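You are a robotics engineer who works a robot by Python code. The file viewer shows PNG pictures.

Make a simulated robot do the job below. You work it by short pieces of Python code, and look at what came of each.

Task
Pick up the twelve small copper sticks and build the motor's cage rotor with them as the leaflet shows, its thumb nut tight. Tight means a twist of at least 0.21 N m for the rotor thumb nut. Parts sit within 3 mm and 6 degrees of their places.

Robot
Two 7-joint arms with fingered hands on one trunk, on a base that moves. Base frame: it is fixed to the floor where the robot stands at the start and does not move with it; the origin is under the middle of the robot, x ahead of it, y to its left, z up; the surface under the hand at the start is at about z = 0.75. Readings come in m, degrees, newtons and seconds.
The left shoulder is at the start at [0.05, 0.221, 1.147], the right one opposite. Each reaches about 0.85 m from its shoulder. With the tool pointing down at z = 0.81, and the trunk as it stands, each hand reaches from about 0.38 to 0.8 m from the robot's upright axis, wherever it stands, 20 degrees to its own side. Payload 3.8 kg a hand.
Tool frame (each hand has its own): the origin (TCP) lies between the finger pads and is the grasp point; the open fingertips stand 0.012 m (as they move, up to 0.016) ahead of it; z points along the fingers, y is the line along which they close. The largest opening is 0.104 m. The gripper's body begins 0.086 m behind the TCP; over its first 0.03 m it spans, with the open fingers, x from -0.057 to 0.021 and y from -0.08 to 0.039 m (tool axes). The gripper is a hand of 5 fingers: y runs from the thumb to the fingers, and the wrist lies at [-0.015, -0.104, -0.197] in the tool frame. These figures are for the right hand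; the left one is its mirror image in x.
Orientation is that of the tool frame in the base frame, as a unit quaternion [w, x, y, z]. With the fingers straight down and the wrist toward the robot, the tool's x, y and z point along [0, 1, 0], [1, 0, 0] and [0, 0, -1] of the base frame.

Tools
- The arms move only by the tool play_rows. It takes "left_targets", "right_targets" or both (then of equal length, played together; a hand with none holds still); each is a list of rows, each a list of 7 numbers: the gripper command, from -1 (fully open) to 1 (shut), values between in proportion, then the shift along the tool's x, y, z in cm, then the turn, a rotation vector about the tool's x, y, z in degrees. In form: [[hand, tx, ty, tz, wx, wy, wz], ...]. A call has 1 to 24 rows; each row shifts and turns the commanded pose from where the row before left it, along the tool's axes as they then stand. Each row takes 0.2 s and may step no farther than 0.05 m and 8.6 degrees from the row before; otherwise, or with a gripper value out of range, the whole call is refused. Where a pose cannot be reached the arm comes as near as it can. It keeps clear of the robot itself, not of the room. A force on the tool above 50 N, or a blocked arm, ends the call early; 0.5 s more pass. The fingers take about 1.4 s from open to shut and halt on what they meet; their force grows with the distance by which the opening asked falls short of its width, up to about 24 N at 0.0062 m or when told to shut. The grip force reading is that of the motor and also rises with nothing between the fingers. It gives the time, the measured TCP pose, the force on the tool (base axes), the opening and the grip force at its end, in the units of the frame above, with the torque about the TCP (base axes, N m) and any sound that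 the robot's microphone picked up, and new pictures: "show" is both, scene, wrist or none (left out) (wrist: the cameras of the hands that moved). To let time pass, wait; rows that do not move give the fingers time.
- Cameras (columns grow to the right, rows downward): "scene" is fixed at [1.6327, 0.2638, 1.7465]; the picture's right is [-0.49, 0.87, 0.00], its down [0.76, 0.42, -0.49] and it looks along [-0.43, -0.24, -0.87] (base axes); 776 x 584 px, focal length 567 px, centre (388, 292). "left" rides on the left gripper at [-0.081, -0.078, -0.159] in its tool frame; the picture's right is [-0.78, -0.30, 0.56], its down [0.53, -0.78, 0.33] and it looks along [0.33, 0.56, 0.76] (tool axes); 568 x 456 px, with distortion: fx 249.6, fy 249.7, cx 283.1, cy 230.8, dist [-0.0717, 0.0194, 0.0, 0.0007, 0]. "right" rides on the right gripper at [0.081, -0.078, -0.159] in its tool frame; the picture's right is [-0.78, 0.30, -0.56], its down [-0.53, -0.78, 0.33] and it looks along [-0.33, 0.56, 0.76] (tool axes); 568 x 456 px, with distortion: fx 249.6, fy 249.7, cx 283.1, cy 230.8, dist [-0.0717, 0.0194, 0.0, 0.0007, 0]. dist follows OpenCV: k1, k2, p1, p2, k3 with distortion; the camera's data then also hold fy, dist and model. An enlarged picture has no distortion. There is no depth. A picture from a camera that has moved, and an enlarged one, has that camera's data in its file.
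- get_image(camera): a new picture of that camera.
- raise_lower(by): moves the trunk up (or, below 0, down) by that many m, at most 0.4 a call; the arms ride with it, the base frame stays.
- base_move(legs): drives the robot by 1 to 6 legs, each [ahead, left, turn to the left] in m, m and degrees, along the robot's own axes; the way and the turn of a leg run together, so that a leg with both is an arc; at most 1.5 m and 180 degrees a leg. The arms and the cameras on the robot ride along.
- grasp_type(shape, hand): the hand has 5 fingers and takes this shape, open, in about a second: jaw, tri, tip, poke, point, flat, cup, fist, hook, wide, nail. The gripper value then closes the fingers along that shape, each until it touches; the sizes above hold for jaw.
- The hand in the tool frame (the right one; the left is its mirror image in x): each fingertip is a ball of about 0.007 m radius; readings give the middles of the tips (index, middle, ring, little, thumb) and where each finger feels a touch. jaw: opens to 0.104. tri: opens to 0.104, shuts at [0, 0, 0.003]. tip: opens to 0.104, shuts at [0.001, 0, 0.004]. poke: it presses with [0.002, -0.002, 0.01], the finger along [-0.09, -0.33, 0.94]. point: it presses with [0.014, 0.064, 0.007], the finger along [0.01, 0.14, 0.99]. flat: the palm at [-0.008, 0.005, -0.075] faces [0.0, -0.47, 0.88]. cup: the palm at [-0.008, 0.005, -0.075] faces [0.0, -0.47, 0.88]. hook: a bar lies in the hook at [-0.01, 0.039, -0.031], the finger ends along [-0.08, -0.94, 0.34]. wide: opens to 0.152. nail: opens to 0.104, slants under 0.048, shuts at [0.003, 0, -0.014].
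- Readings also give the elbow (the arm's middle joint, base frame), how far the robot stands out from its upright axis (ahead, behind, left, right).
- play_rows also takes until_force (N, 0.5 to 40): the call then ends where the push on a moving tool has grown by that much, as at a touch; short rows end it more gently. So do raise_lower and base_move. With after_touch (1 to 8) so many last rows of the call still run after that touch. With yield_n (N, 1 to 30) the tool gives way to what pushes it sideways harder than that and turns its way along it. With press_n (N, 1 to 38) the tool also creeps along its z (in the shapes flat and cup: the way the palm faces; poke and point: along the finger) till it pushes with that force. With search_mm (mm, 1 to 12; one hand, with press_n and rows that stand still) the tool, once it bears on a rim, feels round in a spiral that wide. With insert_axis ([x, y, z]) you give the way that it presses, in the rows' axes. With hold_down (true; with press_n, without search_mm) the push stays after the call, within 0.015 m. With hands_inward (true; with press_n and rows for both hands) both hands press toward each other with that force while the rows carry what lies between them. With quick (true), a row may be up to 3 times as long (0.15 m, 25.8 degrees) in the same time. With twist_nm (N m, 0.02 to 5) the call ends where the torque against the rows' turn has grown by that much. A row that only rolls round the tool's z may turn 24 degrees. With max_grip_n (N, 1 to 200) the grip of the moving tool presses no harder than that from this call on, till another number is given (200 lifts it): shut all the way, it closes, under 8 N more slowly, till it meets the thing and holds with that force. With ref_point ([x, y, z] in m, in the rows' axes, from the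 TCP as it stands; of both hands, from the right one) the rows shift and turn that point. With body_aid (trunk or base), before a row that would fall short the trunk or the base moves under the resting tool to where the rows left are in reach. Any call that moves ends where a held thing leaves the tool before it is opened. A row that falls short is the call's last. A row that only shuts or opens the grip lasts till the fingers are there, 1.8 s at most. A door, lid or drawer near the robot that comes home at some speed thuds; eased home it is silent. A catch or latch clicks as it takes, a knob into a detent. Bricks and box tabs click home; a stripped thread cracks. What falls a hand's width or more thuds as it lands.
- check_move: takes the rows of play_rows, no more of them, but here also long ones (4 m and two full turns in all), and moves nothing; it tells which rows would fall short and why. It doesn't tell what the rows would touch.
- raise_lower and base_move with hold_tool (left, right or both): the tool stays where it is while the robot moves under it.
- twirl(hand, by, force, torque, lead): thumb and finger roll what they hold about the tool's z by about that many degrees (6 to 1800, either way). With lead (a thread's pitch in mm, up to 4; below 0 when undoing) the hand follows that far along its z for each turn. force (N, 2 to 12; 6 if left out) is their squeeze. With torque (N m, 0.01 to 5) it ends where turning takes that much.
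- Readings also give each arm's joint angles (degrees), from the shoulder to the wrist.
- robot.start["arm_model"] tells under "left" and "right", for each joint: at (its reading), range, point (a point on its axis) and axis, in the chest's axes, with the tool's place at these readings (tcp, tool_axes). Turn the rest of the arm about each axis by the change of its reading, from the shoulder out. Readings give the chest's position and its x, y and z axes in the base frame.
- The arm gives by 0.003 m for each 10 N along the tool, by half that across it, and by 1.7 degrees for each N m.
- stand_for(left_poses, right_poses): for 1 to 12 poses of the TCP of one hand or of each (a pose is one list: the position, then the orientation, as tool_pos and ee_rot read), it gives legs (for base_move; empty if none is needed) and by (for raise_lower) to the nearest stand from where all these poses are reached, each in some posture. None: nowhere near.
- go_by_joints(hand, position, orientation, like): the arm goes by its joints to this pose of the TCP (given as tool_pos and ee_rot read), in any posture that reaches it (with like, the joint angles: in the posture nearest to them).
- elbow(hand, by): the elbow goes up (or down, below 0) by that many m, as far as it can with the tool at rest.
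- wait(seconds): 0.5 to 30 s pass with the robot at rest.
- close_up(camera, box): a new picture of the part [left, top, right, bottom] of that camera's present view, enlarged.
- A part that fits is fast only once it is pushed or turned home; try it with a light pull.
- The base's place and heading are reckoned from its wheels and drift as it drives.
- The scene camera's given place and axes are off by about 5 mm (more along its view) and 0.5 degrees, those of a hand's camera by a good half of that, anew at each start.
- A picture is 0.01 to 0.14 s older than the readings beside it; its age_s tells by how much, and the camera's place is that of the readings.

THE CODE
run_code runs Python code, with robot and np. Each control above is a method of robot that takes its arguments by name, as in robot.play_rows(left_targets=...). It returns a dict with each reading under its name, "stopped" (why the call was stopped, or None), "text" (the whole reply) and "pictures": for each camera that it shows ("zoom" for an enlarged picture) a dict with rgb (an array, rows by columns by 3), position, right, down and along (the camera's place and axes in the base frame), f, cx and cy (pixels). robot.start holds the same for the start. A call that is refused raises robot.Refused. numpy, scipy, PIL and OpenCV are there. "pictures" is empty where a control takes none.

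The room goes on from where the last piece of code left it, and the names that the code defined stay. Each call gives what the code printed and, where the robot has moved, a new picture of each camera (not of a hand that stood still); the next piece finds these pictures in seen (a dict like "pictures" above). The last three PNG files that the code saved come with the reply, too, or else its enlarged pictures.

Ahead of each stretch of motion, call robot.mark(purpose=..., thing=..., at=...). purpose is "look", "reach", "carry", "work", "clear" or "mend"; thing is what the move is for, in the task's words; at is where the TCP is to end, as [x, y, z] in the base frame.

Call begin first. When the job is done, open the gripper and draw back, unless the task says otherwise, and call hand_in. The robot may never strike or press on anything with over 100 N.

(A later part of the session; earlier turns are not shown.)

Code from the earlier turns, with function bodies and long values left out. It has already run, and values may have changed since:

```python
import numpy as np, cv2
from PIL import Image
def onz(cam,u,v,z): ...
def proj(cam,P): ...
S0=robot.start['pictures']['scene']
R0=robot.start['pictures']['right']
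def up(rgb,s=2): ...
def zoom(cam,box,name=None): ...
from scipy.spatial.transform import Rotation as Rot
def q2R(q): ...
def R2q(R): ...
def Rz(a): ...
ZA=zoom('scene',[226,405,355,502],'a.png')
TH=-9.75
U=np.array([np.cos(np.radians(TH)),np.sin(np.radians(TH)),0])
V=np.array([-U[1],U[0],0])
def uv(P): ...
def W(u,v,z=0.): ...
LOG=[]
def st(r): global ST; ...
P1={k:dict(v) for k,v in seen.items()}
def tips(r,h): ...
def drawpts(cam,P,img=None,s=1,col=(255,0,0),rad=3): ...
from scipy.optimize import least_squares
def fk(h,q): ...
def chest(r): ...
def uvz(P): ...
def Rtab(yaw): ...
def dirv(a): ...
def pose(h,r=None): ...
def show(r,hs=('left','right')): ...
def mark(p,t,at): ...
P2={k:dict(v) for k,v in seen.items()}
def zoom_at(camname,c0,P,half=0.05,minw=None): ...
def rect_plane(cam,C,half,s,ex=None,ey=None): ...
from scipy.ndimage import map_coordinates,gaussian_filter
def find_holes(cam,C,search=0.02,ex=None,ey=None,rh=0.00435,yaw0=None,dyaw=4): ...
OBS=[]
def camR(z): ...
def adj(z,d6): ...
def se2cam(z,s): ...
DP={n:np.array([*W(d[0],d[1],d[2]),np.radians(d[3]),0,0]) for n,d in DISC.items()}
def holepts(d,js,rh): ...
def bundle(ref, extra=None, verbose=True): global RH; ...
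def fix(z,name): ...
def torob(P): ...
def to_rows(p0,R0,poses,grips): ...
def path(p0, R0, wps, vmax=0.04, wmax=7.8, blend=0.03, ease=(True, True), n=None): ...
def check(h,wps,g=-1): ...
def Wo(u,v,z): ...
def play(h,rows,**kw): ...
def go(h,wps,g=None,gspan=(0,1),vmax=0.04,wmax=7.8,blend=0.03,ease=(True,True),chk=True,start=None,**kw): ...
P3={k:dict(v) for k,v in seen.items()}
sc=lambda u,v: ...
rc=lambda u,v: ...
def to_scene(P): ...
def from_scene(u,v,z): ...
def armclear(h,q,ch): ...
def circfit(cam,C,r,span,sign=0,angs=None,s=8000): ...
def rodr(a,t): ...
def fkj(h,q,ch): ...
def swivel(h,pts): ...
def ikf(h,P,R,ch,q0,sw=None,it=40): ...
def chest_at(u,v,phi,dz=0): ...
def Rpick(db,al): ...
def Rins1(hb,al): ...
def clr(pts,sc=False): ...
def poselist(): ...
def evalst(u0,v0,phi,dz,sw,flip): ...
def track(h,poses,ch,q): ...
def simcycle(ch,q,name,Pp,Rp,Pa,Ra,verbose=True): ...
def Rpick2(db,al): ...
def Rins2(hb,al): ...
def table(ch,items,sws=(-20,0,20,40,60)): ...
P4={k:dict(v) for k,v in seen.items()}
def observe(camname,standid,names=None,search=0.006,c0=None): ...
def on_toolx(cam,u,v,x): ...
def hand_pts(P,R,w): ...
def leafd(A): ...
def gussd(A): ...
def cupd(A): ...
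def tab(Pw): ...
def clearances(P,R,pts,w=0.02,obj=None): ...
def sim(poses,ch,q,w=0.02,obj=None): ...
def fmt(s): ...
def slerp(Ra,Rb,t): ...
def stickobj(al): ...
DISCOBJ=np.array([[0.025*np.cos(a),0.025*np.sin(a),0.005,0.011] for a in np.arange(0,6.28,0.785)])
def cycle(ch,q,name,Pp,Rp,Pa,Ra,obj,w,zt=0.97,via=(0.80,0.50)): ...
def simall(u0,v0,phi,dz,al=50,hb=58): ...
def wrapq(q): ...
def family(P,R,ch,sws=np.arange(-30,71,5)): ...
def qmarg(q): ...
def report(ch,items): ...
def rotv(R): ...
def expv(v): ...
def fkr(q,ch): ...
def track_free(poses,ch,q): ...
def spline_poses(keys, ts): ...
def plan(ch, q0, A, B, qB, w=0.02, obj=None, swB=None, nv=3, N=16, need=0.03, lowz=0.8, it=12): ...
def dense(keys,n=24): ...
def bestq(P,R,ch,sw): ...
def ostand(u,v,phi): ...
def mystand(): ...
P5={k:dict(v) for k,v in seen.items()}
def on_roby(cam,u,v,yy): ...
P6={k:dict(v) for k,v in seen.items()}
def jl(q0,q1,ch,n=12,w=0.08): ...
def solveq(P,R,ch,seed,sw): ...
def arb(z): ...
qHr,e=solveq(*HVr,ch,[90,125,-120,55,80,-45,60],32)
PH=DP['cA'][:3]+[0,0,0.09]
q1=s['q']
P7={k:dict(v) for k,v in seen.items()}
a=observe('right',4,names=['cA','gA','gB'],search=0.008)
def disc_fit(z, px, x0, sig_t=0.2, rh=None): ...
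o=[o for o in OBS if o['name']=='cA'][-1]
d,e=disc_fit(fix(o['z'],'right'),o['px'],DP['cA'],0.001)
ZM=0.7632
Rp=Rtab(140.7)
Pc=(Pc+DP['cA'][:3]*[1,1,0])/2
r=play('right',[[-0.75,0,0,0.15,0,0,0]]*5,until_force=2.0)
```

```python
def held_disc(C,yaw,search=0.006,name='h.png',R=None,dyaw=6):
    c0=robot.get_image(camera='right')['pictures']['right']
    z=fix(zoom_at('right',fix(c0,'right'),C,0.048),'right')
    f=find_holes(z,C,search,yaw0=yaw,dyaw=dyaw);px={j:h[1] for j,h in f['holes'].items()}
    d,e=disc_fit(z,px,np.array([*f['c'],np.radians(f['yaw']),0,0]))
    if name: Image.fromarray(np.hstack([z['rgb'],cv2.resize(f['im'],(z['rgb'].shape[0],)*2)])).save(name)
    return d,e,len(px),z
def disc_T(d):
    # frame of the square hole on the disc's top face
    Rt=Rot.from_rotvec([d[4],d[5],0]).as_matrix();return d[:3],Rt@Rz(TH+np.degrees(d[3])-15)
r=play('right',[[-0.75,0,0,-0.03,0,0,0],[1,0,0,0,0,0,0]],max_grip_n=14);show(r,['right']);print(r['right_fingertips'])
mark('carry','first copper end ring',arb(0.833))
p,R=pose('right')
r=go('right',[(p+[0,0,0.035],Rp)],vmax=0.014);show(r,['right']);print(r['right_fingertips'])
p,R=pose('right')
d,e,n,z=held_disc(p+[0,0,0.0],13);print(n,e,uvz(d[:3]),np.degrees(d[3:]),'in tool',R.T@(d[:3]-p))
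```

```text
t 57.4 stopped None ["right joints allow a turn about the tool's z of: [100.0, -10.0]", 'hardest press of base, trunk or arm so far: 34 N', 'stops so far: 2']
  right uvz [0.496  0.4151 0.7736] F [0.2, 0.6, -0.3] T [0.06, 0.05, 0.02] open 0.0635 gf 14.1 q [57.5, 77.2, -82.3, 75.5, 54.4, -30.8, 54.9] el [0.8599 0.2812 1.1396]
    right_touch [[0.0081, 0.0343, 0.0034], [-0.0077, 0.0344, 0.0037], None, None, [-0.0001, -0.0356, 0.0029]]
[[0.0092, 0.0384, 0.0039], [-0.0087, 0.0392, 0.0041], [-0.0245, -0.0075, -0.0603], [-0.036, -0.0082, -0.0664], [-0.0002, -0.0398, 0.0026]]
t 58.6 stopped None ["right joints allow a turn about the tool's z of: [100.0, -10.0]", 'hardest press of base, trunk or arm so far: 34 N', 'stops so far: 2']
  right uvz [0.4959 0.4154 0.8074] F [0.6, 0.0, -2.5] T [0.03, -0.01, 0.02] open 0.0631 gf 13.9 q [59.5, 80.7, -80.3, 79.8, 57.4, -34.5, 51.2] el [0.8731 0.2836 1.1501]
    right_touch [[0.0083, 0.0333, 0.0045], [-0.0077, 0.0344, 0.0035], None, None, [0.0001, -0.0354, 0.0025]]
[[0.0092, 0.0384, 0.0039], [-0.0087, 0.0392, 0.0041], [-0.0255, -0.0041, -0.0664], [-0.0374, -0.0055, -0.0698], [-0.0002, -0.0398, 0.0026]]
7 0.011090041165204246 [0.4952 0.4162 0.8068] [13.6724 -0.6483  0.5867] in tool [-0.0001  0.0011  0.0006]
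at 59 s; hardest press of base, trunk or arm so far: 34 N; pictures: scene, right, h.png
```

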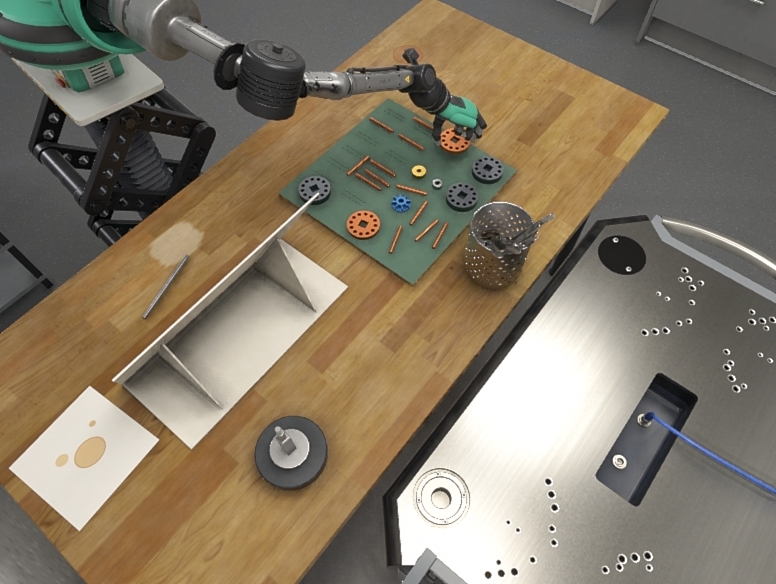

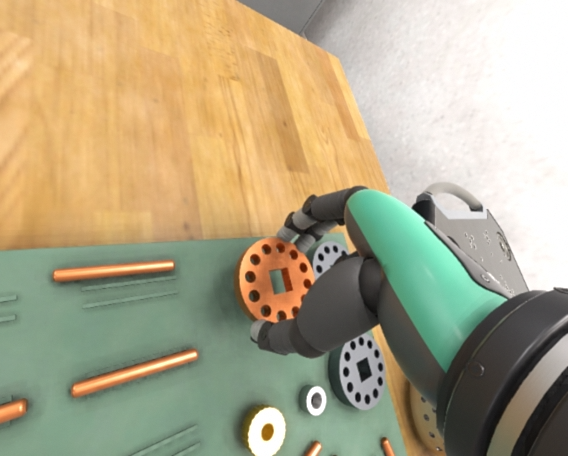

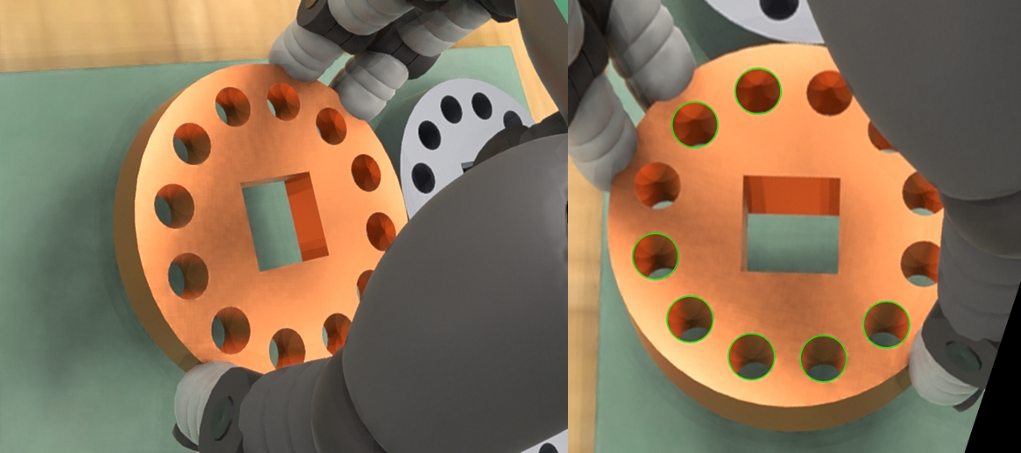

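```python
def inhand(d):
    p,R=pose('right');c,Rd=disc_T(d);return R.T@(c-p),R.T@Rd
def tcp_for(T,c,yaw,near):
    # TCP pose that puts the disc's top centre at c, level, its square at yaw (table frame, mod 90), hand yaw near `near`
    best=None
    for k in range(4):
        Rd=Rz(TH+yaw+90*k);R=Rd@T[1].T;a=np.linalg.norm(rotv(R@Rtab(near).T))
        if best is None or a<best[0]: best=(a,c-R@T[0],R)
    return best[1],best[2]
def arbor_scene():
    z=fix(ZA,'scene');f=lambda u,v,h:onz(z,240+(u+.5)/4-.5,100+(v+.5)/4-.5,h)
    top=f(285,182,ZTOP);cs=[f(610,392,ZTOP-0.0477),f(400,585,ZTOP-0.0477),f(220,395,ZTOP-0.0477),f(430,197,ZTOP-0.0477)]
    return top,cs
ZTOP=0.9022
top,cs=arbor_scene();print(uvz(top),uvz(np.mean(cs,0)),[round(np.degrees(np.arctan2(*(uv(cs[i])-uv(cs[i-1]))[::-1]))%90,1) for i in range(4)])
AC=top.copy();AYAW=82.3
def resample(keys,pre=[],post=[],vmax=0.042,wmax=8.0):
    return pre+spline_poses(keys,np.arange(1,41)/40)+post
def transit(B,seed,swB,w,obj,g=None,gspan=(0,1),post=[],dry=False,need=0.03,lowz=0.80,vmax=0.042,**kw):
    ch=chest(ST);q0=np.array(ST['right_joint angles']);A=pose('right')
    qB,e=solveq(*B,ch,seed,swB)
    k=plan(ch,q0,A,B,qB,w,obj,swB=swB,need=need,lowz=lowz)
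    wps=resample(k,post=post);ps,_=path(*A,wps,vmax,8.0,0.02)
    s=sim(ps,ch,q0,w,obj);print('plan',len(ps),'rows',fmt(s),'low %.3f'%s['low'],np.round([tab(x[0])[0] for x in k],2).tolist())
    ok=s['err']<0.002 and s['marg'].min()>3 and s['fore']>0.02 and s['leaf']>0.018 and s['cup']>0.018
    if dry or not ok: print('not run');return None
    return go('right',wps,g=g,gspan=gspan,vmax=vmax,wmax=8.0,blend=0.02,**kw)
T=inhand(d)
B=tcp_for(T,np.array([AC[0],AC[1],ZTOP+0.024]),AYAW,45)
r=transit(B,qHr,32,0.07,DISCOBJ,lowz=0.795,dry=True)
```

```text
[1.24   0.5772 0.9022] [1.2398 0.5775 0.8545] [np.float64(82.0), np.float64(81.9), np.float64(83.1), np.float64(83.2)]
plan 21 rows q[  82  136 -114   56   85  -44   58] sw  35 err0.000 marg 10(j2) dq  7 fore0.107 leaf0.076 cup0.030 low 0.796 [[0.46, 0.41, 0.81], [0.63, 0.48, 0.86], [0.81, 0.53, 0.92], [1.0, 0.57, 0.95], [1.2, 0.6, 0.93]]
not run
at 59 s; hardest press of base, trunk or arm so far: 34 N; pictures: none, as the robot has not moved
```

```python
r=transit(B,qHr,32,0.07,DISCOBJ,lowz=0.80);show(r,['right']);print(r['chest position'])
p,R=pose('right');print('pose error mm',(p-B[0])*1000,np.degrees(rotv(R@B[1].T)))
d,e,n,z=held_disc(p+R@T[0],round(AYAW+15)%30);print(n,e,uvz(d[:3]),np.degrees(d[3:]),'in tool',R.T@(d[:3]-p))
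ZS=zoom('scene',[226,385,355,482],'a.png')
ZR=zoom('right',[150,215,345,371],'b.png')
```

```text
plan 21 rows q[  82  136 -114   56   85  -45   58] sw  34 err0.000 marg  9(j2) dq  7 fore0.107 leaf0.082 cup0.030 low 0.799 [[0.46, 0.41, 0.81], [0.62, 0.48, 0.89], [0.8, 0.53, 0.94], [1.0, 0.57, 0.95], [1.2, 0.6, 0.93]]
t 63.2 stopped None ["right joints allow a turn about the tool's z of: [40.0, -60.0]", 'hardest press of base, trunk or arm so far: 34 N', 'stops so far: 2']
  right uvz [1.2395 0.5756 0.9263] F [0.9, -0.7, -2.3] T [-0.01, 0.01, 0.03] open 0.0627 gf 13.6 q [82.6, 136.7, -113.1, 56.0, 83.6, -45.4, 57.9] el [1.1165 0.186  1.2244]
    right_touch [[0.0079, 0.0334, 0.0047], [-0.0085, 0.0339, 0.0038], None, None, [0.0009, -0.0352, 0.0027]]
[1.0711, -0.7726, 1.1966]
pose error mm [ 0.2101 -1.0438 -0.5195] [-0.1213  0.0782 -0.1765]
6 0.009647832276714986 [1.2386 0.5765 0.9254] [6.5877 0.2828 0.5423] in tool [0.0013 0.     0.0009]
at 63 s; hardest press of base, trunk or arm so far: 34 N; pictures: scene, right, h.png, a.png, b.png
```

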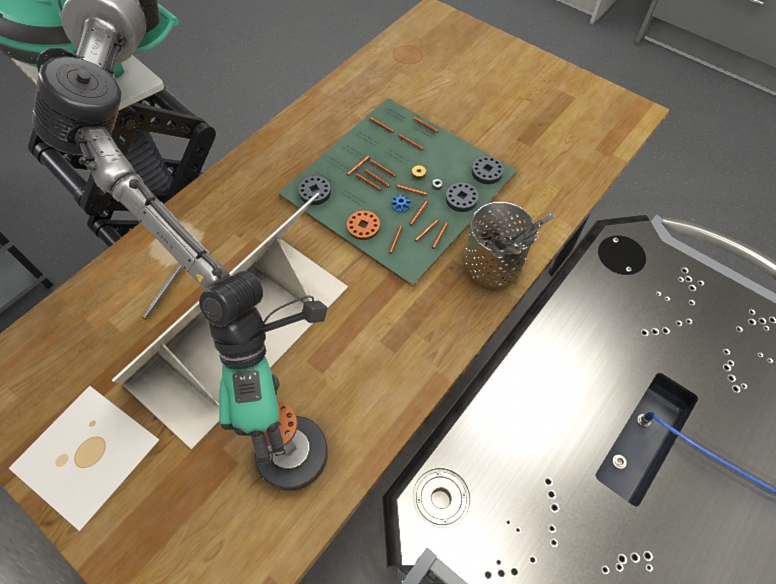

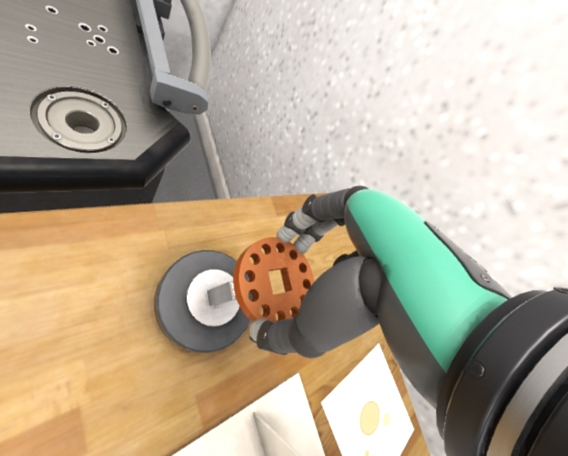

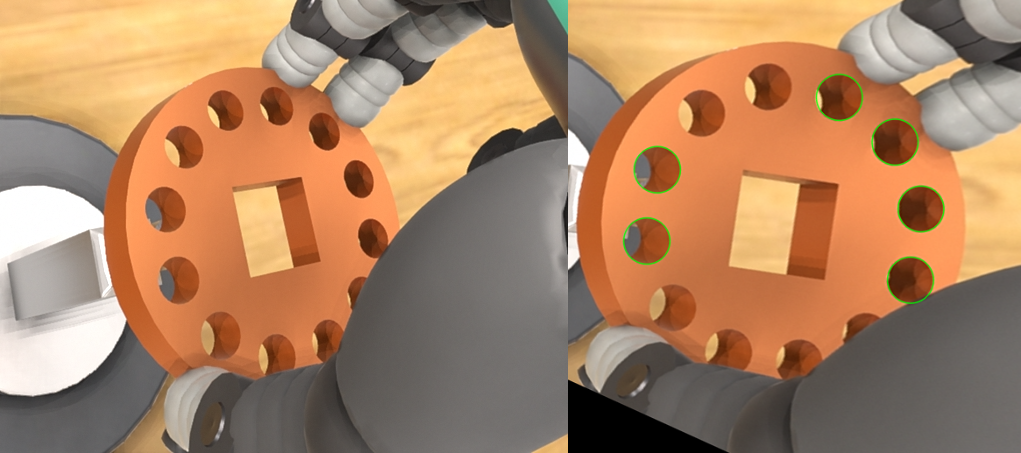

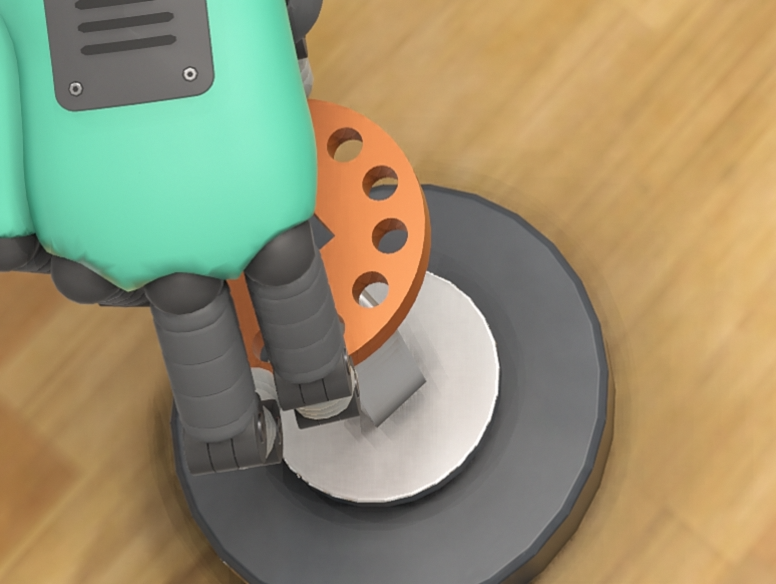

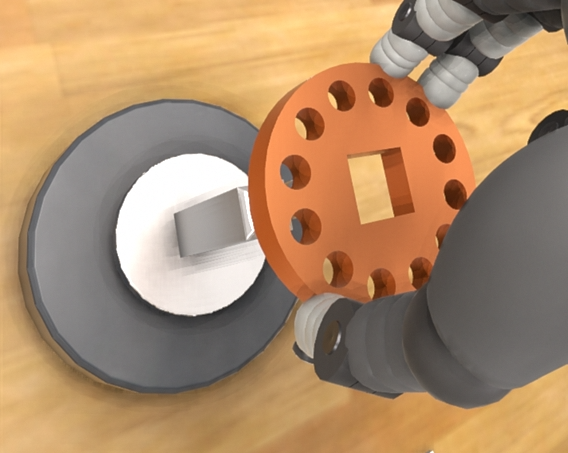

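```python
def refine_circle(im,p,rpx,s,span=0.0013,n=60,minst=14):
    # edge of a hole seen from the surface round it, whatever shows inside
    I=gaussian_filter(im.astype(np.float32),(0.7,0.7,0));an=np.linspace(0,2*np.pi,n,endpoint=False);f=None
    for it in range(3):
        sp=span if it==0 else 0.0007
        rs=np.arange(rpx+sp*s,rpx-(sp+0.0004)*s,-0.25)
        X=p[0]+np.outer(np.cos(an),rs);Y=p[1]+np.outer(np.sin(an),rs)
        pr=np.stack([map_coordinates(I[...,k],[Y,X],order=1,mode='nearest') for k in range(3)],-1)
        g=np.linalg.norm(np.gradient(pr,axis=1),axis=2);E=[]
        for i in range(n):
            gi=g[i];th=max(0.3*gi.max(),minst/12)
            pk=[k for k in range(1,len(gi)-1) if gi[k]>=th and gi[k]>=gi[max(k-5,0):k+6].max()]
            if not pk: continue
            k=pk[0];a,b=max(k-5,0),k+6;w=np.clip(gi[a:b]-0.5*gi[k],0,None);r_=(w*rs[a:b]).sum()/w.sum()
            E.append(p+r_*np.array([np.cos(an[i]),np.sin(an[i])]))
        if len(E)<n*0.6: return None
        E=np.array(E);f=least_squares(lambda x:np.append(np.hypot(*(E-x[:2]).T)-x[2],(x[2]-rpx)*0.5),[p[0],p[1],rpx],loss='cauchy',f_scale=0.5);p=f.x[:2]
    inl=(abs(f.fun[:-1])<0.00018*s).sum()/n
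    return f.x,inl
def holes_near(cam,d,rh=0.00435,mininl=0.72):
    # refine the 12 holes of a disc whose pose d is known to about 1 mm
    s=6000;Rt=Rot.from_rotvec([d[4],d[5],0]).as_matrix();ex,ey=Rt@U,Rt@V
    im,g=rect_plane(cam,d[:3],0.04,s,ex,ey);c=(len(g)-1)/2;px={};vis=im.copy()
    for j in range(12):
        t=d[3]+np.radians(30*j);o=refine_circle(im,np.array([c+0.0265*s*np.cos(t),c-0.0265*s*np.sin(t)]),rh*s,s)
        if o and o[1]>mininl and abs(o[0][2]/s-rh)<0.0003:
            x=o[0];px[j]=proj(cam,d[:3]+(x[0]-c)/s*ex-(x[1]-c)/s*ey)[0];cv2.circle(vis,(int(x[0]*16),int(x[1]*16)),int(x[2]*16),(0,255,0),1,cv2.LINE_AA,4)
    return px,vis
def planar_fit(cam,px,d):
    js=list(px);Q=np.array([px[j] for j in js])
    f=least_squares(lambda x:(proj(cam,holepts(np.array([x[0],x[1],d[2],x[2],d[4],d[5]]),js,0.0265))-Q).ravel(),[d[0],d[1],d[3]],x_scale=0.001)
    return np.array([f.x[0],f.x[1],d[2],f.x[2],d[4],d[5]]),np.sqrt((f.fun**2).mean())
px,v1=holes_near(z,d);d,e=disc_fit(z,px,d);print('wrist',len(px),e,uvz(d[:3]),np.degrees(d[3:]))
ZSf=fix(ZS,'scene');px,v2=holes_near(ZSf,d);ds,e=planar_fit(ZSf,px,d);print('scene',len(px),e,uvz(ds[:3]),np.degrees(ds[3]))
Image.fromarray(np.hstack([v1,v2])).save('h.png')
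Zq=fix(zoom('right',[180,262,275,338]),'right');Image.fromarray(up(Zq['rgb'],2)).save('a.png')
```

```text
wrist 9 0.009309952504429451 [1.2387 0.5765 0.9252] [6.5909 0.2298 0.438 ]
Traceback (most recent call last):
  File "code51", line 35, in <module>
    ZSf=fix(ZS,'scene');px,v2=holes_near(ZSf,d);ds,e=planar_fit(ZSf,px,d);print('scene',len(px),e,uvz(ds[:3]),np.degrees(ds[3]))
                                                     ~~~~~~~~~~^^^^^^^^^^
  File "code51", line 32, in planar_fit
    f=least_squares(lambda x:(proj(cam,holepts(np.array([x[0],x[1],d[2],x[2],d[4],d[5]]),js,0.0265))-Q).ravel(),[d[0],d[1],d[3]],x_scale=0.001)
  File "code51", line 32, in <lambda>
    f=least_squares(lambda x:(proj(cam,holepts(np.array([x[0],x[1],d[2],x[2],d[4],d[5]]),js,0.0265))-Q).ravel(),[d[0],d[1],d[3]],x_scale=0.001)
                              ~~~~~~~~~~~~~~~~~~~~~~~~~~~~~~~~~~~~~~~~~~~~~~~~~~~~~~~~~~~~~~~~~~~~~~^~
ValueError: operands could not be broadcast together with shapes (0,2) (0,)
at 63 s; hardest press of base, trunk or arm so far: 34 N; pictures: none, as the robot has not moved
```

```python
img=drawpts(ZSf,holepts(d,range(12),0.0265),s=2,rad=4,col=(0,255,0))
Image.fromarray(img[100:900,300:1100]).save('h.png')
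Zq=fix(zoom('right',[180,262,275,338]),'right')
def shank_pts(c,yaw,a=0.0175):
    L=[]
    for zz in (ZTOP-0.0477,ZTOP-0.1124):
        for k in range(4): L.append(np.array([c[0],c[1],zz])+dirv(yaw+45+90*k)*a/np.sqrt(2))
    return np.array(L)
Image.fromarray(drawpts(Zq,shank_pts(AC,AYAW),s=2,rad=4)).save('a.png')
print(proj(ZSf,holepts(d,range(12),0.0265)))
```

```text
[[231.6968 325.5156]
 [284.5156 340.2801]
 [340.4579 325.8226]
 [383.952  286.3134]
 [403.272  232.9548]
 [393.7417 180.3515]
 [358.4741 142.301 ]
 [306.9878 128.4053]
 [252.5999 142.0814]
 [209.3276 179.9406]
 [188.6754 232.4306]
 [196.6515 285.815 ]]
at 63 s; hardest press of base, trunk or arm so far: 34 N; pictures: h.png, a.png
```

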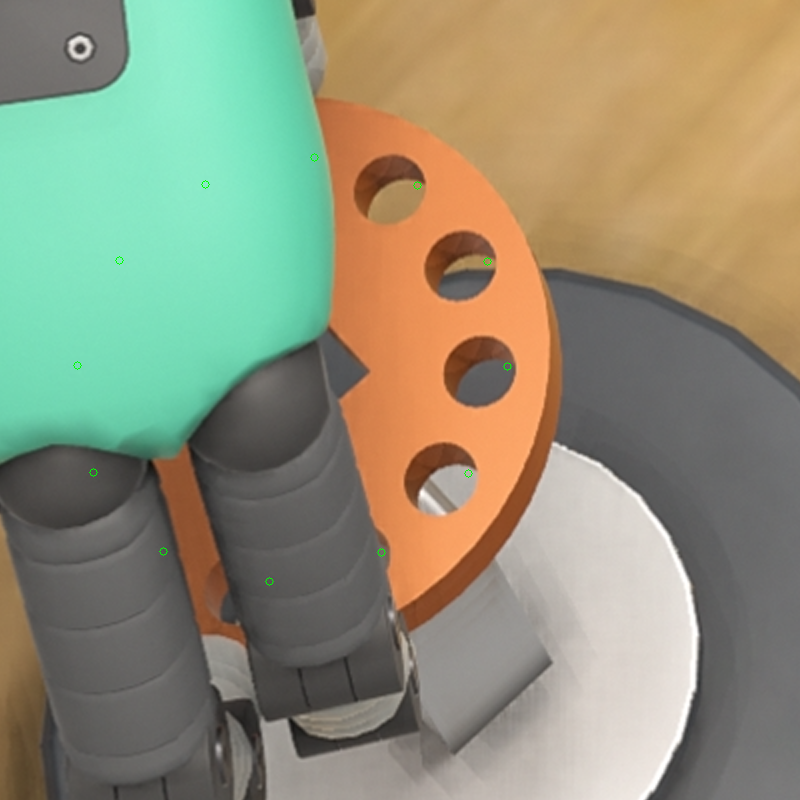

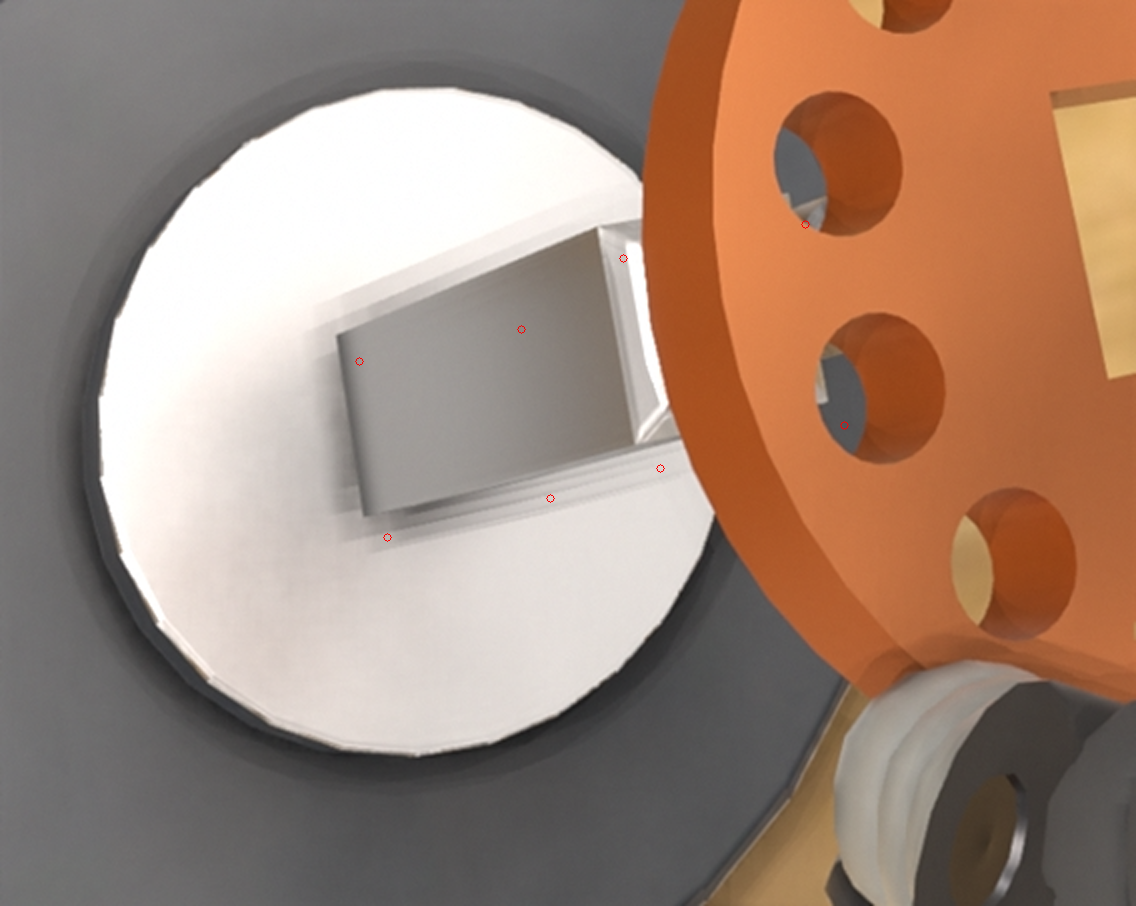

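```python
Q=(np.array([[599,229],[638,444],[337,335],[365,514]])+.5)/2-.5
def shank4(x):
    c=np.array([x[0],x[1],0]);a=x[4]/np.sqrt(2)
    return np.array([c+dirv(x[3]+45+90*k)*a+[0,0,x[2]-h] for h in (0,0.0647) for k in (0,1)])
f=least_squares(lambda x:np.append((proj(Zq,shank4(x))-Q).ravel()/0.5,[(x[2]-0.8545)/0.001]),[AC[0],AC[1],0.8545,AYAW,0.0175],x_scale=[.001,.001,.001,1,.001])
print('wrist shank',uvz(f.x[:3]),f.x[3:],f.fun.round(1),'ring-shank',(uv(d[:3])-uv(f.x[:3]))*1000)
d0=d.copy();d0[:3]+=U*0.0026-V*0.0023
px,v2=holes_near(ZSf,d0);ds,e=planar_fit(ZSf,px,d0);print('scene',len(px),e,uvz(ds[:3]),np.degrees(ds[3]),'ring-shank',(uv(ds[:3])-uv(AC))*1000)
# the square hole's size and its turn against the holes
im,g=rect_plane(z,d[:3],0.015,20000,dirv(np.degrees(d[3])-15),dirv(np.degrees(d[3])+75));Image.fromarray(im).save('a.png')
G=np.linalg.norm(np.gradient(gaussian_filter(im.astype(float),(2,2,0)),axis=1),axis=2);G2=np.linalg.norm(np.gradient(gaussian_filter(im.astype(float),(2,2,0)),axis=0),axis=2)
for rr in (180,300,420): print(g[90+G[rr,90:140].argmax()],g[460+G[rr,460:510].argmax()],'|',g[90+G2[90:125,rr].argmax()],g[475+G2[475:510,rr].argmax()])
```

```text
wrist shank [1.2385 0.5801 0.8552] [82.3799  0.0178] [-0.7 -1.3 -1.  -1.7  0.8  1.5  1.1  2.1  0.7] ring-shank [ 0.2219 -3.6222]
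scene 4 0.17108957094828098 [1.2412 0.5741 0.9252] 6.680079228727918 ring-shank [ 1.2682 -3.0719]
-0.0093 0.0092 | -0.0093 0.0093
-0.00925 0.0092 | -0.0093 0.00935
-0.0093 0.0092 | -0.00925 0.0093
at 63 s; hardest press of base, trunk or arm so far: 34 N; pictures: a.png
```

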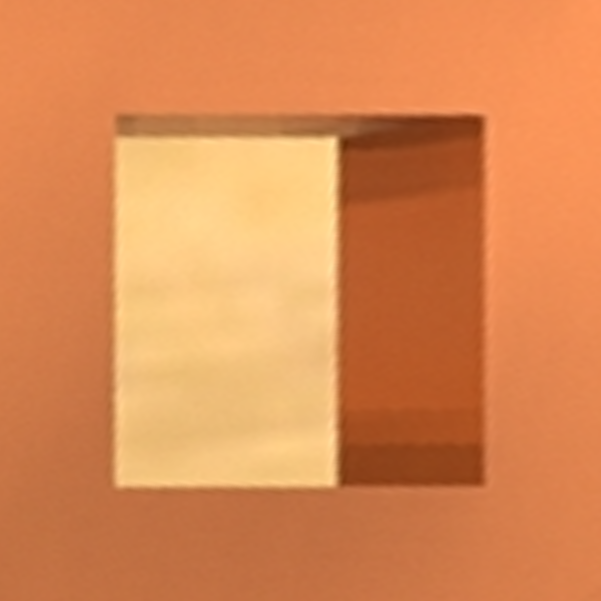

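```python
AYAW=82.4
AR=d[:3]+U*(-0.0012)+V*0.00355   # the shaft's axis in the arm's readings
T=inhand(d)
B1=tcp_for(T,np.array([AR[0],AR[1],0.912]),AYAW,45);B2=tcp_for(T,np.array([AR[0],AR[1],0.8725]),AYAW,45)
r=go('right',[B1,B2],vmax=0.014,blend=0.005);show(r,['right'])
def ring_now(T,yawh,name='h.png',scene=True):
    p,R=pose('right');c=p+R@T[0];Rd=R@T[1]
    rv=rotv(Rd@Rz(np.degrees(np.arctan2(Rd[1,0],Rd[0,0]))).T);yw=np.radians(np.degrees(np.arctan2(Rd[1,0],Rd[0,0]))-TH+15)
    d=np.array([*c,yw,rv[0],rv[1]])
    c0=robot.get_image(camera='right')['pictures']['right'];z=fix(zoom_at('right',fix(c0,'right'),c,0.048),'right')
    for it in range(2):
        px,v1=holes_near(z,d);d,e=disc_fit(z,px,d)
    print('wrist',len(px),'e %.3f'%e,uvz(d[:3]),'yaw %.2f'%((np.degrees(d[3])-15)%90),'tilt',np.degrees(d[4:]),'from axis',(uv(d[:3])-uv(AR))*1000,'in tool',R.T@(d[:3]-p)*1000)
    v=[z['rgb'],cv2.resize(v1,(z['rgb'].shape[0],)*2)];ds=None
    if scene:
        d0=d.copy();d0[:2]+=AC[:2]-AR[:2];zs=fix(zoom_at('scene',fix(S0,'scene'),d0[:3],0.05),'scene')
        px,v2=holes_near(zs,d0);v.append(cv2.resize(v2,(z['rgb'].shape[0],)*2))
        if len(px)>=2:
            ds,e=planar_fit(zs,px,d0);print('scene',len(px),'e %.2f'%e,'yaw %.2f'%((np.degrees(ds[3])-15)%90),'from axis',(uv(ds[:3])-uv(AC))*1000)
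    Image.fromarray(np.hstack(v)).save(name);return d,ds,z
d,ds,z=ring_now(T,7)
```

```text
t 64.8 stopped None ["right joints allow a turn about the tool's z of: [40.0, -50.0]", 'hardest press of base, trunk or arm so far: 34 N', 'stops so far: 2']
  right uvz [1.2369 0.5802 0.8757] F [-0.3, 0.4, -2.5] T [0.0, 0.03, 0.0] open 0.0604 gf 13.9 q [90.5, 132.8, -121.3, 50.4, 81.0, -41.3, 58.8] el [1.1052 0.1983 1.1919]
    right_touch [[0.0078, 0.0338, 0.0043], [-0.0082, 0.0343, 0.0034], None, None, [0.0002, -0.0336, 0.0031]]
wrist 8 e 0.008 [1.2376 0.5805 0.8735] yaw 83.18 tilt [-0.1316  0.2059] from axis [0.066 0.454] in tool [-0.1749  0.625   2.1786]
scene 4 e 0.14 yaw 82.96 from axis [0.2708 1.2441]
at 65 s; hardest press of base, trunk or arm so far: 34 N; pictures: scene, right, h.png
```

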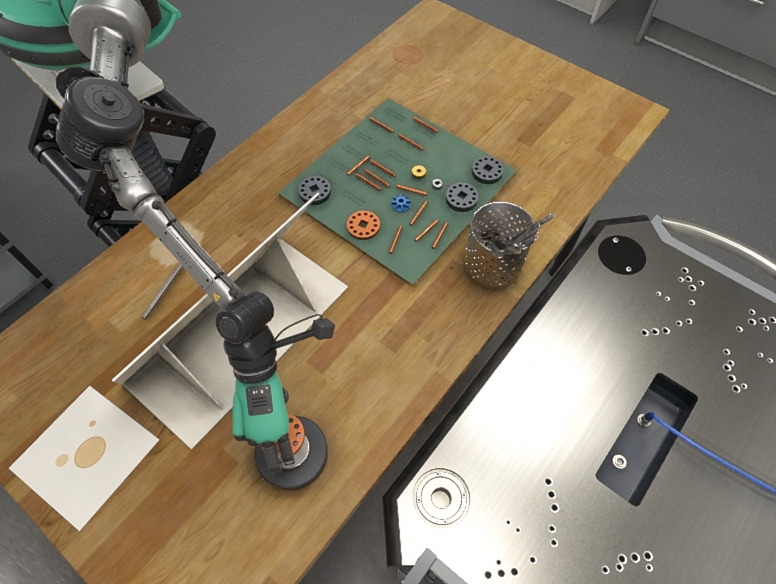

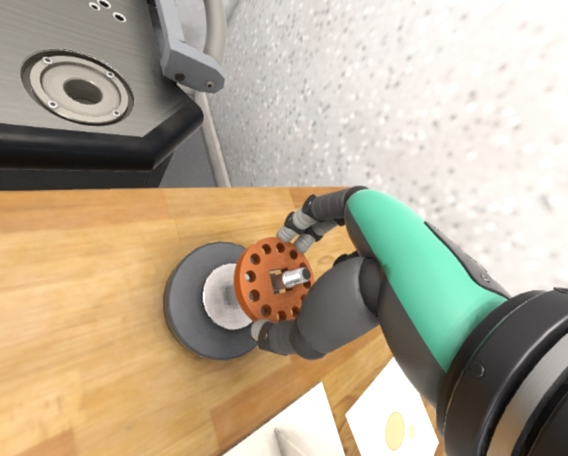

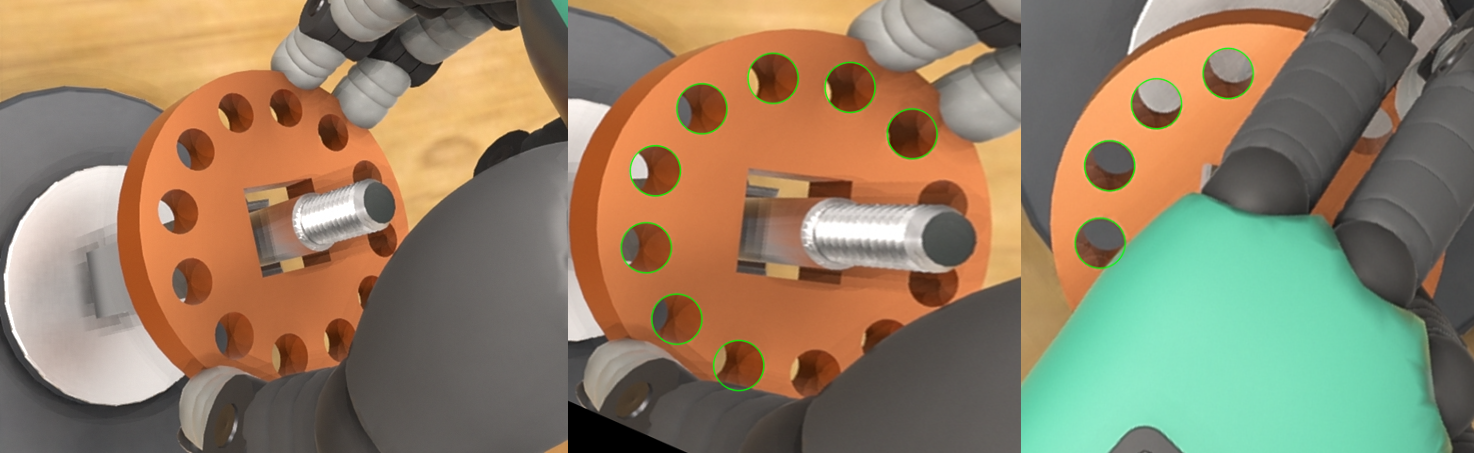

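```python
T=inhand(d);AR=AR-U*0.0001-V*0.0002
B1=tcp_for(T,np.array([AR[0],AR[1],0.869]),AYAW,45);B2=tcp_for(T,np.array([AR[0],AR[1],0.8325]),AYAW,45)
s=sim([B1,B2],chest(ST),ST['right_joint angles'],0.07);print(fmt(s),B2[0][2])
r=go('right',[B1,B2],vmax=0.005,blend=0.001,until_force=4);show(r,['right']);print(r['right_fingertips'])
d,ds,z=ring_now(T,7)
```

```text
q[  97  130 -129   46   79  -38   62] sw  35 err0.000 marg 14(j2) dq  7 fore0.029 leaf0.053 cup0.305 0.83466449374228
t 67.2 stopped None ["right joints allow a turn about the tool's z of: [30.0, -20.0]", 'hardest press of base, trunk or arm so far: 34 N', 'stops so far: 2']
  right uvz [1.2372 0.5781 0.8318] F [2.8, 0.6, -1.7] T [0.0, -0.01, 0.0] open 0.0609 gf 14.1 q [98.1, 130.5, -128.6, 45.8, 78.7, -38.8, 60.7] el [1.099  0.2037 1.1655]
    right_touch [[0.0073, 0.0335, 0.0037], [-0.0074, 0.0346, 0.0045], None, None, [0.0019, -0.0339, 0.0025]]
[[0.0092, 0.0384, 0.0039], [-0.0078, 0.0385, 0.0043], [-0.0257, -0.0036, -0.0659], [-0.0368, -0.0049, -0.0699], [0.0008, -0.039, 0.0037]]
wrist 8 e 0.009 [1.237  0.5787 0.8327] yaw 82.28 tilt [ 0.0473 -0.0072] from axis [-0.3514 -1.1361] in tool [ 0.5053  0.3126 -0.8857]
scene 4 e 0.14 yaw 82.10 from axis [-0.3162  0.1899]
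at 67 s; hardest press of base, trunk or arm so far: 34 N; pictures: scene, right, h.png
```

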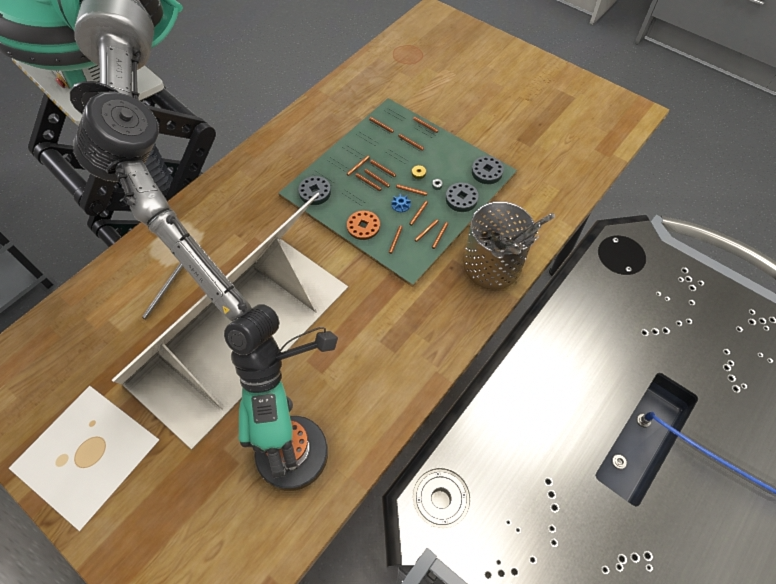

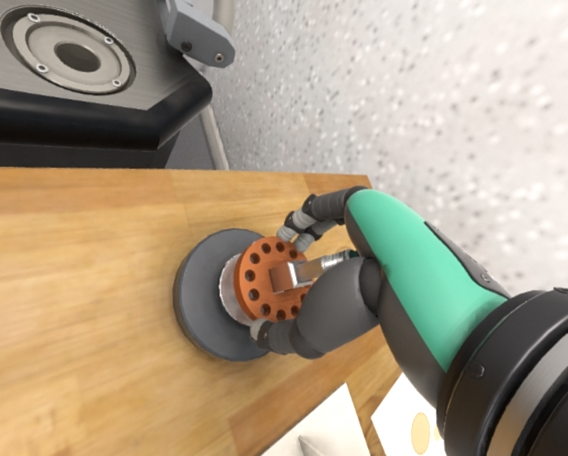

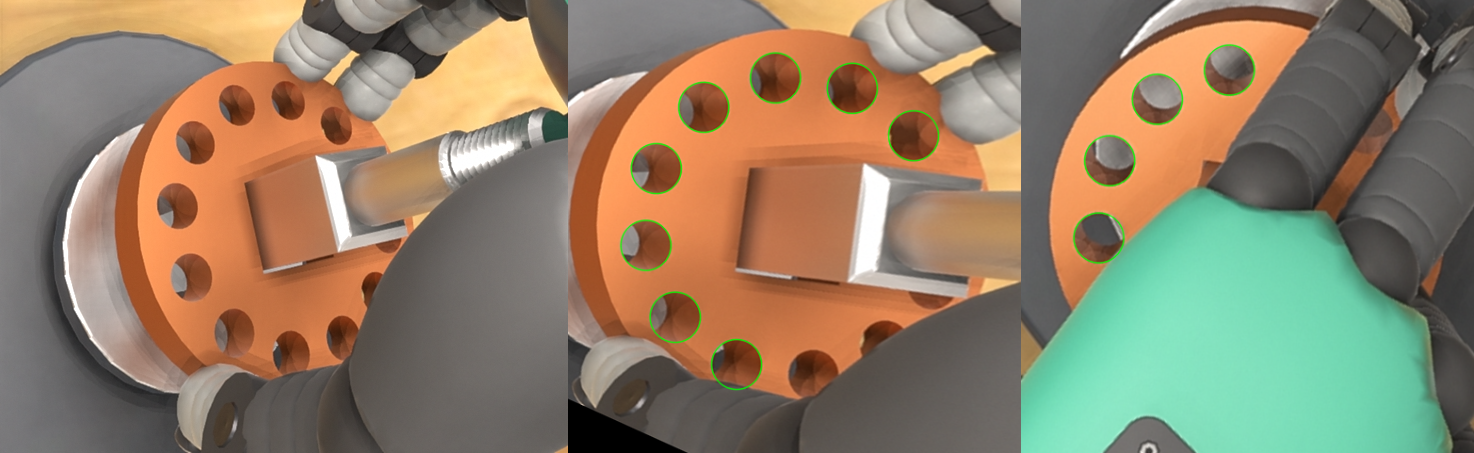

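```python
mark('clear','first copper end ring',arb(0.93))
r=play('right',[[-0.72,0,0,0,0,0,0]]);show(r,['right'])
g=robot.get_image(camera='right');print([k for k in g])
def fresh():
    global ST
    g=robot.get_image(camera='right')
    if 'right_tool_pos' in g: ST={**ST,**{k:v for k,v in g.items() if k not in('text','stopped')}}
    return g['pictures']['right']
c0=fresh()
def disc_at(cw,yawh,name='h.png'):
    c0=fresh();z=fix(zoom_at('right',fix(c0,'right'),cw,0.048),'right');d=np.array([*cw,np.radians(yawh),0,0])
    for it in range(2):
        px,v1=holes_near(z,d)
        if len(px)<3: break
        d,e=disc_fit(z,px,d,0.01)
        if it: print('wrist',len(px),'e %.3f'%e,uvz(d[:3]),'yaw %.2f'%((np.degrees(d[3])-15)%90),'tilt',np.degrees(d[4:]))
    v=[z['rgb'],cv2.resize(v1,(z['rgb'].shape[0],)*2)];ds=None
    d0=np.array([AC[0],AC[1],cw[2],np.radians(yawh),0,0]);zs=fix(zoom_at('scene',fix(S0,'scene'),d0[:3],0.05),'scene')
    px,v2=holes_near(zs,d0);v.append(cv2.resize(v2,(z['rgb'].shape[0],)*2))
    if len(px)>=2:
        ds,e=planar_fit(zs,px,d0);print('scene',len(px),'e %.2f'%e,'yaw %.2f'%((np.degrees(ds[3])-15)%90),'from axis',(uv(ds[:3])-uv(AC))*1000)
    Image.fromarray(np.hstack(v)).save(name);return d,ds
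d,ds=disc_at(W(1.2372,0.5787,0.8003),97.3)
```

```text
t 68.7 stopped None ["right joints allow a turn about the tool's z of: [30.0, -20.0]", 'hardest press of base, trunk or arm so far: 34 N', 'stops so far: 2']
  right uvz [1.2367 0.5777 0.8332] F [-0.5, -0.1, -0.5] T [0.01, 0.0, 0.0] open 0.0895 gf 0.1 q [98.1, 130.6, -128.6, 45.9, 78.6, -38.8, 60.8] el [1.099  0.2037 1.1655]
    right_mean force [0.98, 0.39, -0.41]
['stopped', 'text', 'taken', 'pictures']
wrist 10 e 0.003 [1.238  0.5791 0.803 ] yaw 82.68 tilt [-0.0605 -0.0501]
scene 4 e 0.18 yaw 82.57 from axis [-0.0752  0.161 ]
at 69 s; hardest press of base, trunk or arm so far: 34 N; pictures: scene, right, h.png
```

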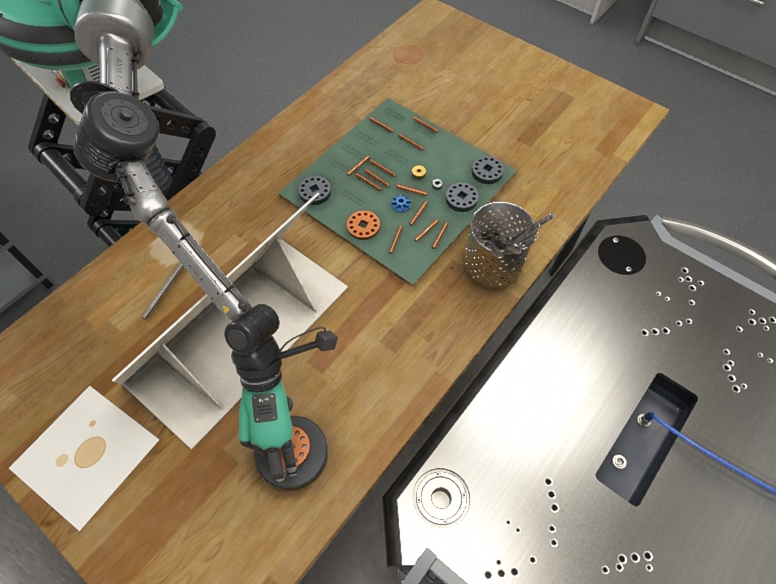

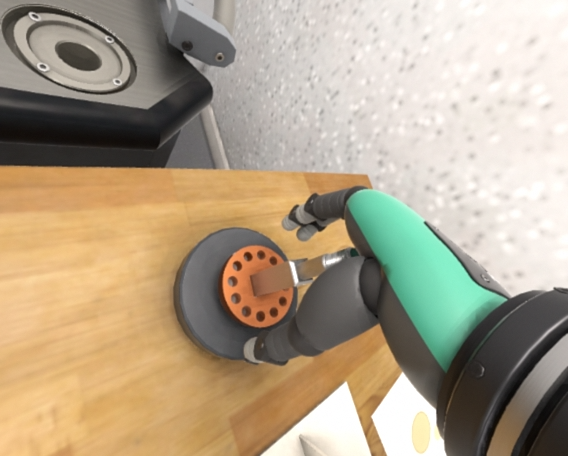

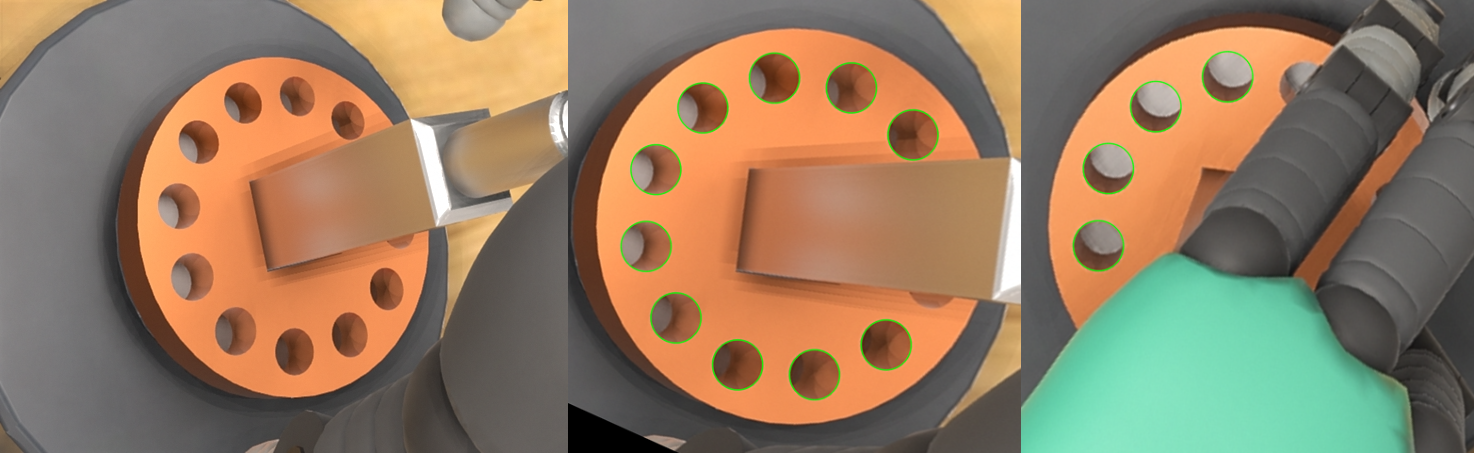

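```python
print(g['taken'] if not isinstance(g['taken'],dict) else g['taken'].keys(),g['text'])
def mount(c,r):
    p,R=pose('right',r);return R.T@(c['position']-p)*1000,np.degrees(rotv(R.T@camR(c)))
print(mount(R0,robot.start));print(mount(c0,ST))
for Pk in (P1,P2,P3,P4,P5,P6,P7):
    l=min(LOG,key=lambda l:np.linalg.norm(np.array(l['right_tool_pos'])+q2R(l['right_ee_rot'])@[0.081,-0.078,-0.159]-Pk['right']['position']));print(mount(Pk['right'],l))
for l in LOG[-16:]:
    p,R=pose('right',l);P,Rr,_,_=fkr(np.array(l['right_joint angles']),chest(l));print(l['clock'],(p-P)*1000,np.degrees(rotv(R@Rr.T)),l['chest position'])
```

```text
taken
(array([  79.6,  -78.8, -159.5]), array([-38.7255,  38.538 , 143.6019]))
(array([  80.3015,  -78.531 , -161.0797]), array([-38.7279,  38.4521, 143.6456]))
(array([  80.7594,  -77.4612, -160.3089]), array([-38.6861,  38.478 , 143.6905]))
(array([  81.1596,  -78.2818, -161.2841]), array([-38.7689,  38.4573, 143.5665]))
(array([  79.206 ,  -79.1025, -159.7037]), array([-38.587 ,  38.5523, 143.5752]))
(array([  80.729 ,  -79.8654, -160.2668]), array([-38.7513,  38.6676, 143.6688]))
(array([  79.8652,  -78.6315, -159.3875]), array([-38.3182,  38.4935, 143.758 ]))
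(array([  78.8309,  -79.1238, -160.9562]), array([-38.5636,  38.6858, 143.7777]))
(array([  80.3476,  -78.0822, -161.4   ]), array([-38.4073,  38.5163, 143.7444]))
31.4 [ 1.4456  0.4528 -0.7791] [-0.0097 -0.0433 -0.0016] [1.1385, -0.8224, 1.2548]
33.0 [-0.4856 -0.1006 -2.1258] [-0.031  -0.1093  0.0836] [1.1385, -0.8225, 1.2556]
34.9 [ 0.8705 -0.4305 -0.1964] [0.1815 0.0894 0.1281] [1.1378, -0.8201, 1.2542]
38.6 [-0.0609  2.1687 -0.5765] [-0.0373  0.0597  0.0848] [1.1383, -0.8212, 1.2537]
42.9 [-0.5028 -0.3094 -0.1901] [ 0.1236 -0.0515  0.0725] [1.0754, -0.7721, 1.2536]
44.0 [ 0.5345  1.1984 -1.4349] [ 0.0073 -0.0875  0.0728] [1.0806, -0.7754, 1.2536]
48.1 [-1.969  -0.5309 -0.7653] [ 0.0139 -0.1394  0.0853] [1.0711, -0.7732, 1.1973]
52.5 [-1.3031  0.0456 -2.1738] [ 0.0115 -0.027  -0.0294] [1.0708, -0.773, 1.1971]
53.9 [ 0.0314 -0.2093 -1.9547] [ 0.0366 -0.0418 -0.0238] [1.0708, -0.773, 1.1971]
55.5 [-0.4368  0.2368 -1.3382] [ 0.0557 -0.0204 -0.1348] [1.0707, -0.7733, 1.197]
57.4 [-0.3586 -0.3768 -2.2386] [ 0.0392 -0.1731  0.0224] [1.0708, -0.773, 1.1971]
58.6 [ 0.1105  0.1455 -1.9123] [ 0.0301 -0.0208  0.0333] [1.0705, -0.7727, 1.1971]
63.2 [-0.1696  0.2395 -0.6161] [-0.0086 -0.0689 -0.1477] [1.0711, -0.7726, 1.1966]
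64.8 [-0.933  -0.4061  0.7675] [ 0.0226 -0.1633 -0.0895] [1.0697, -0.7715, 1.1957]
67.2 [ 0.0922 -0.2825 -1.2399] [ 0.067  -0.0306  0.0169] [1.07, -0.7716, 1.1957]
68.7 [-0.4024  0.3502  0.0735] [ 0.0607 -0.0092  0.0672] [1.0695, -0.772, 1.1957]
at 69 s; hardest press of base, trunk or arm so far: 34 N; pictures: none, as the robot has not moved
```

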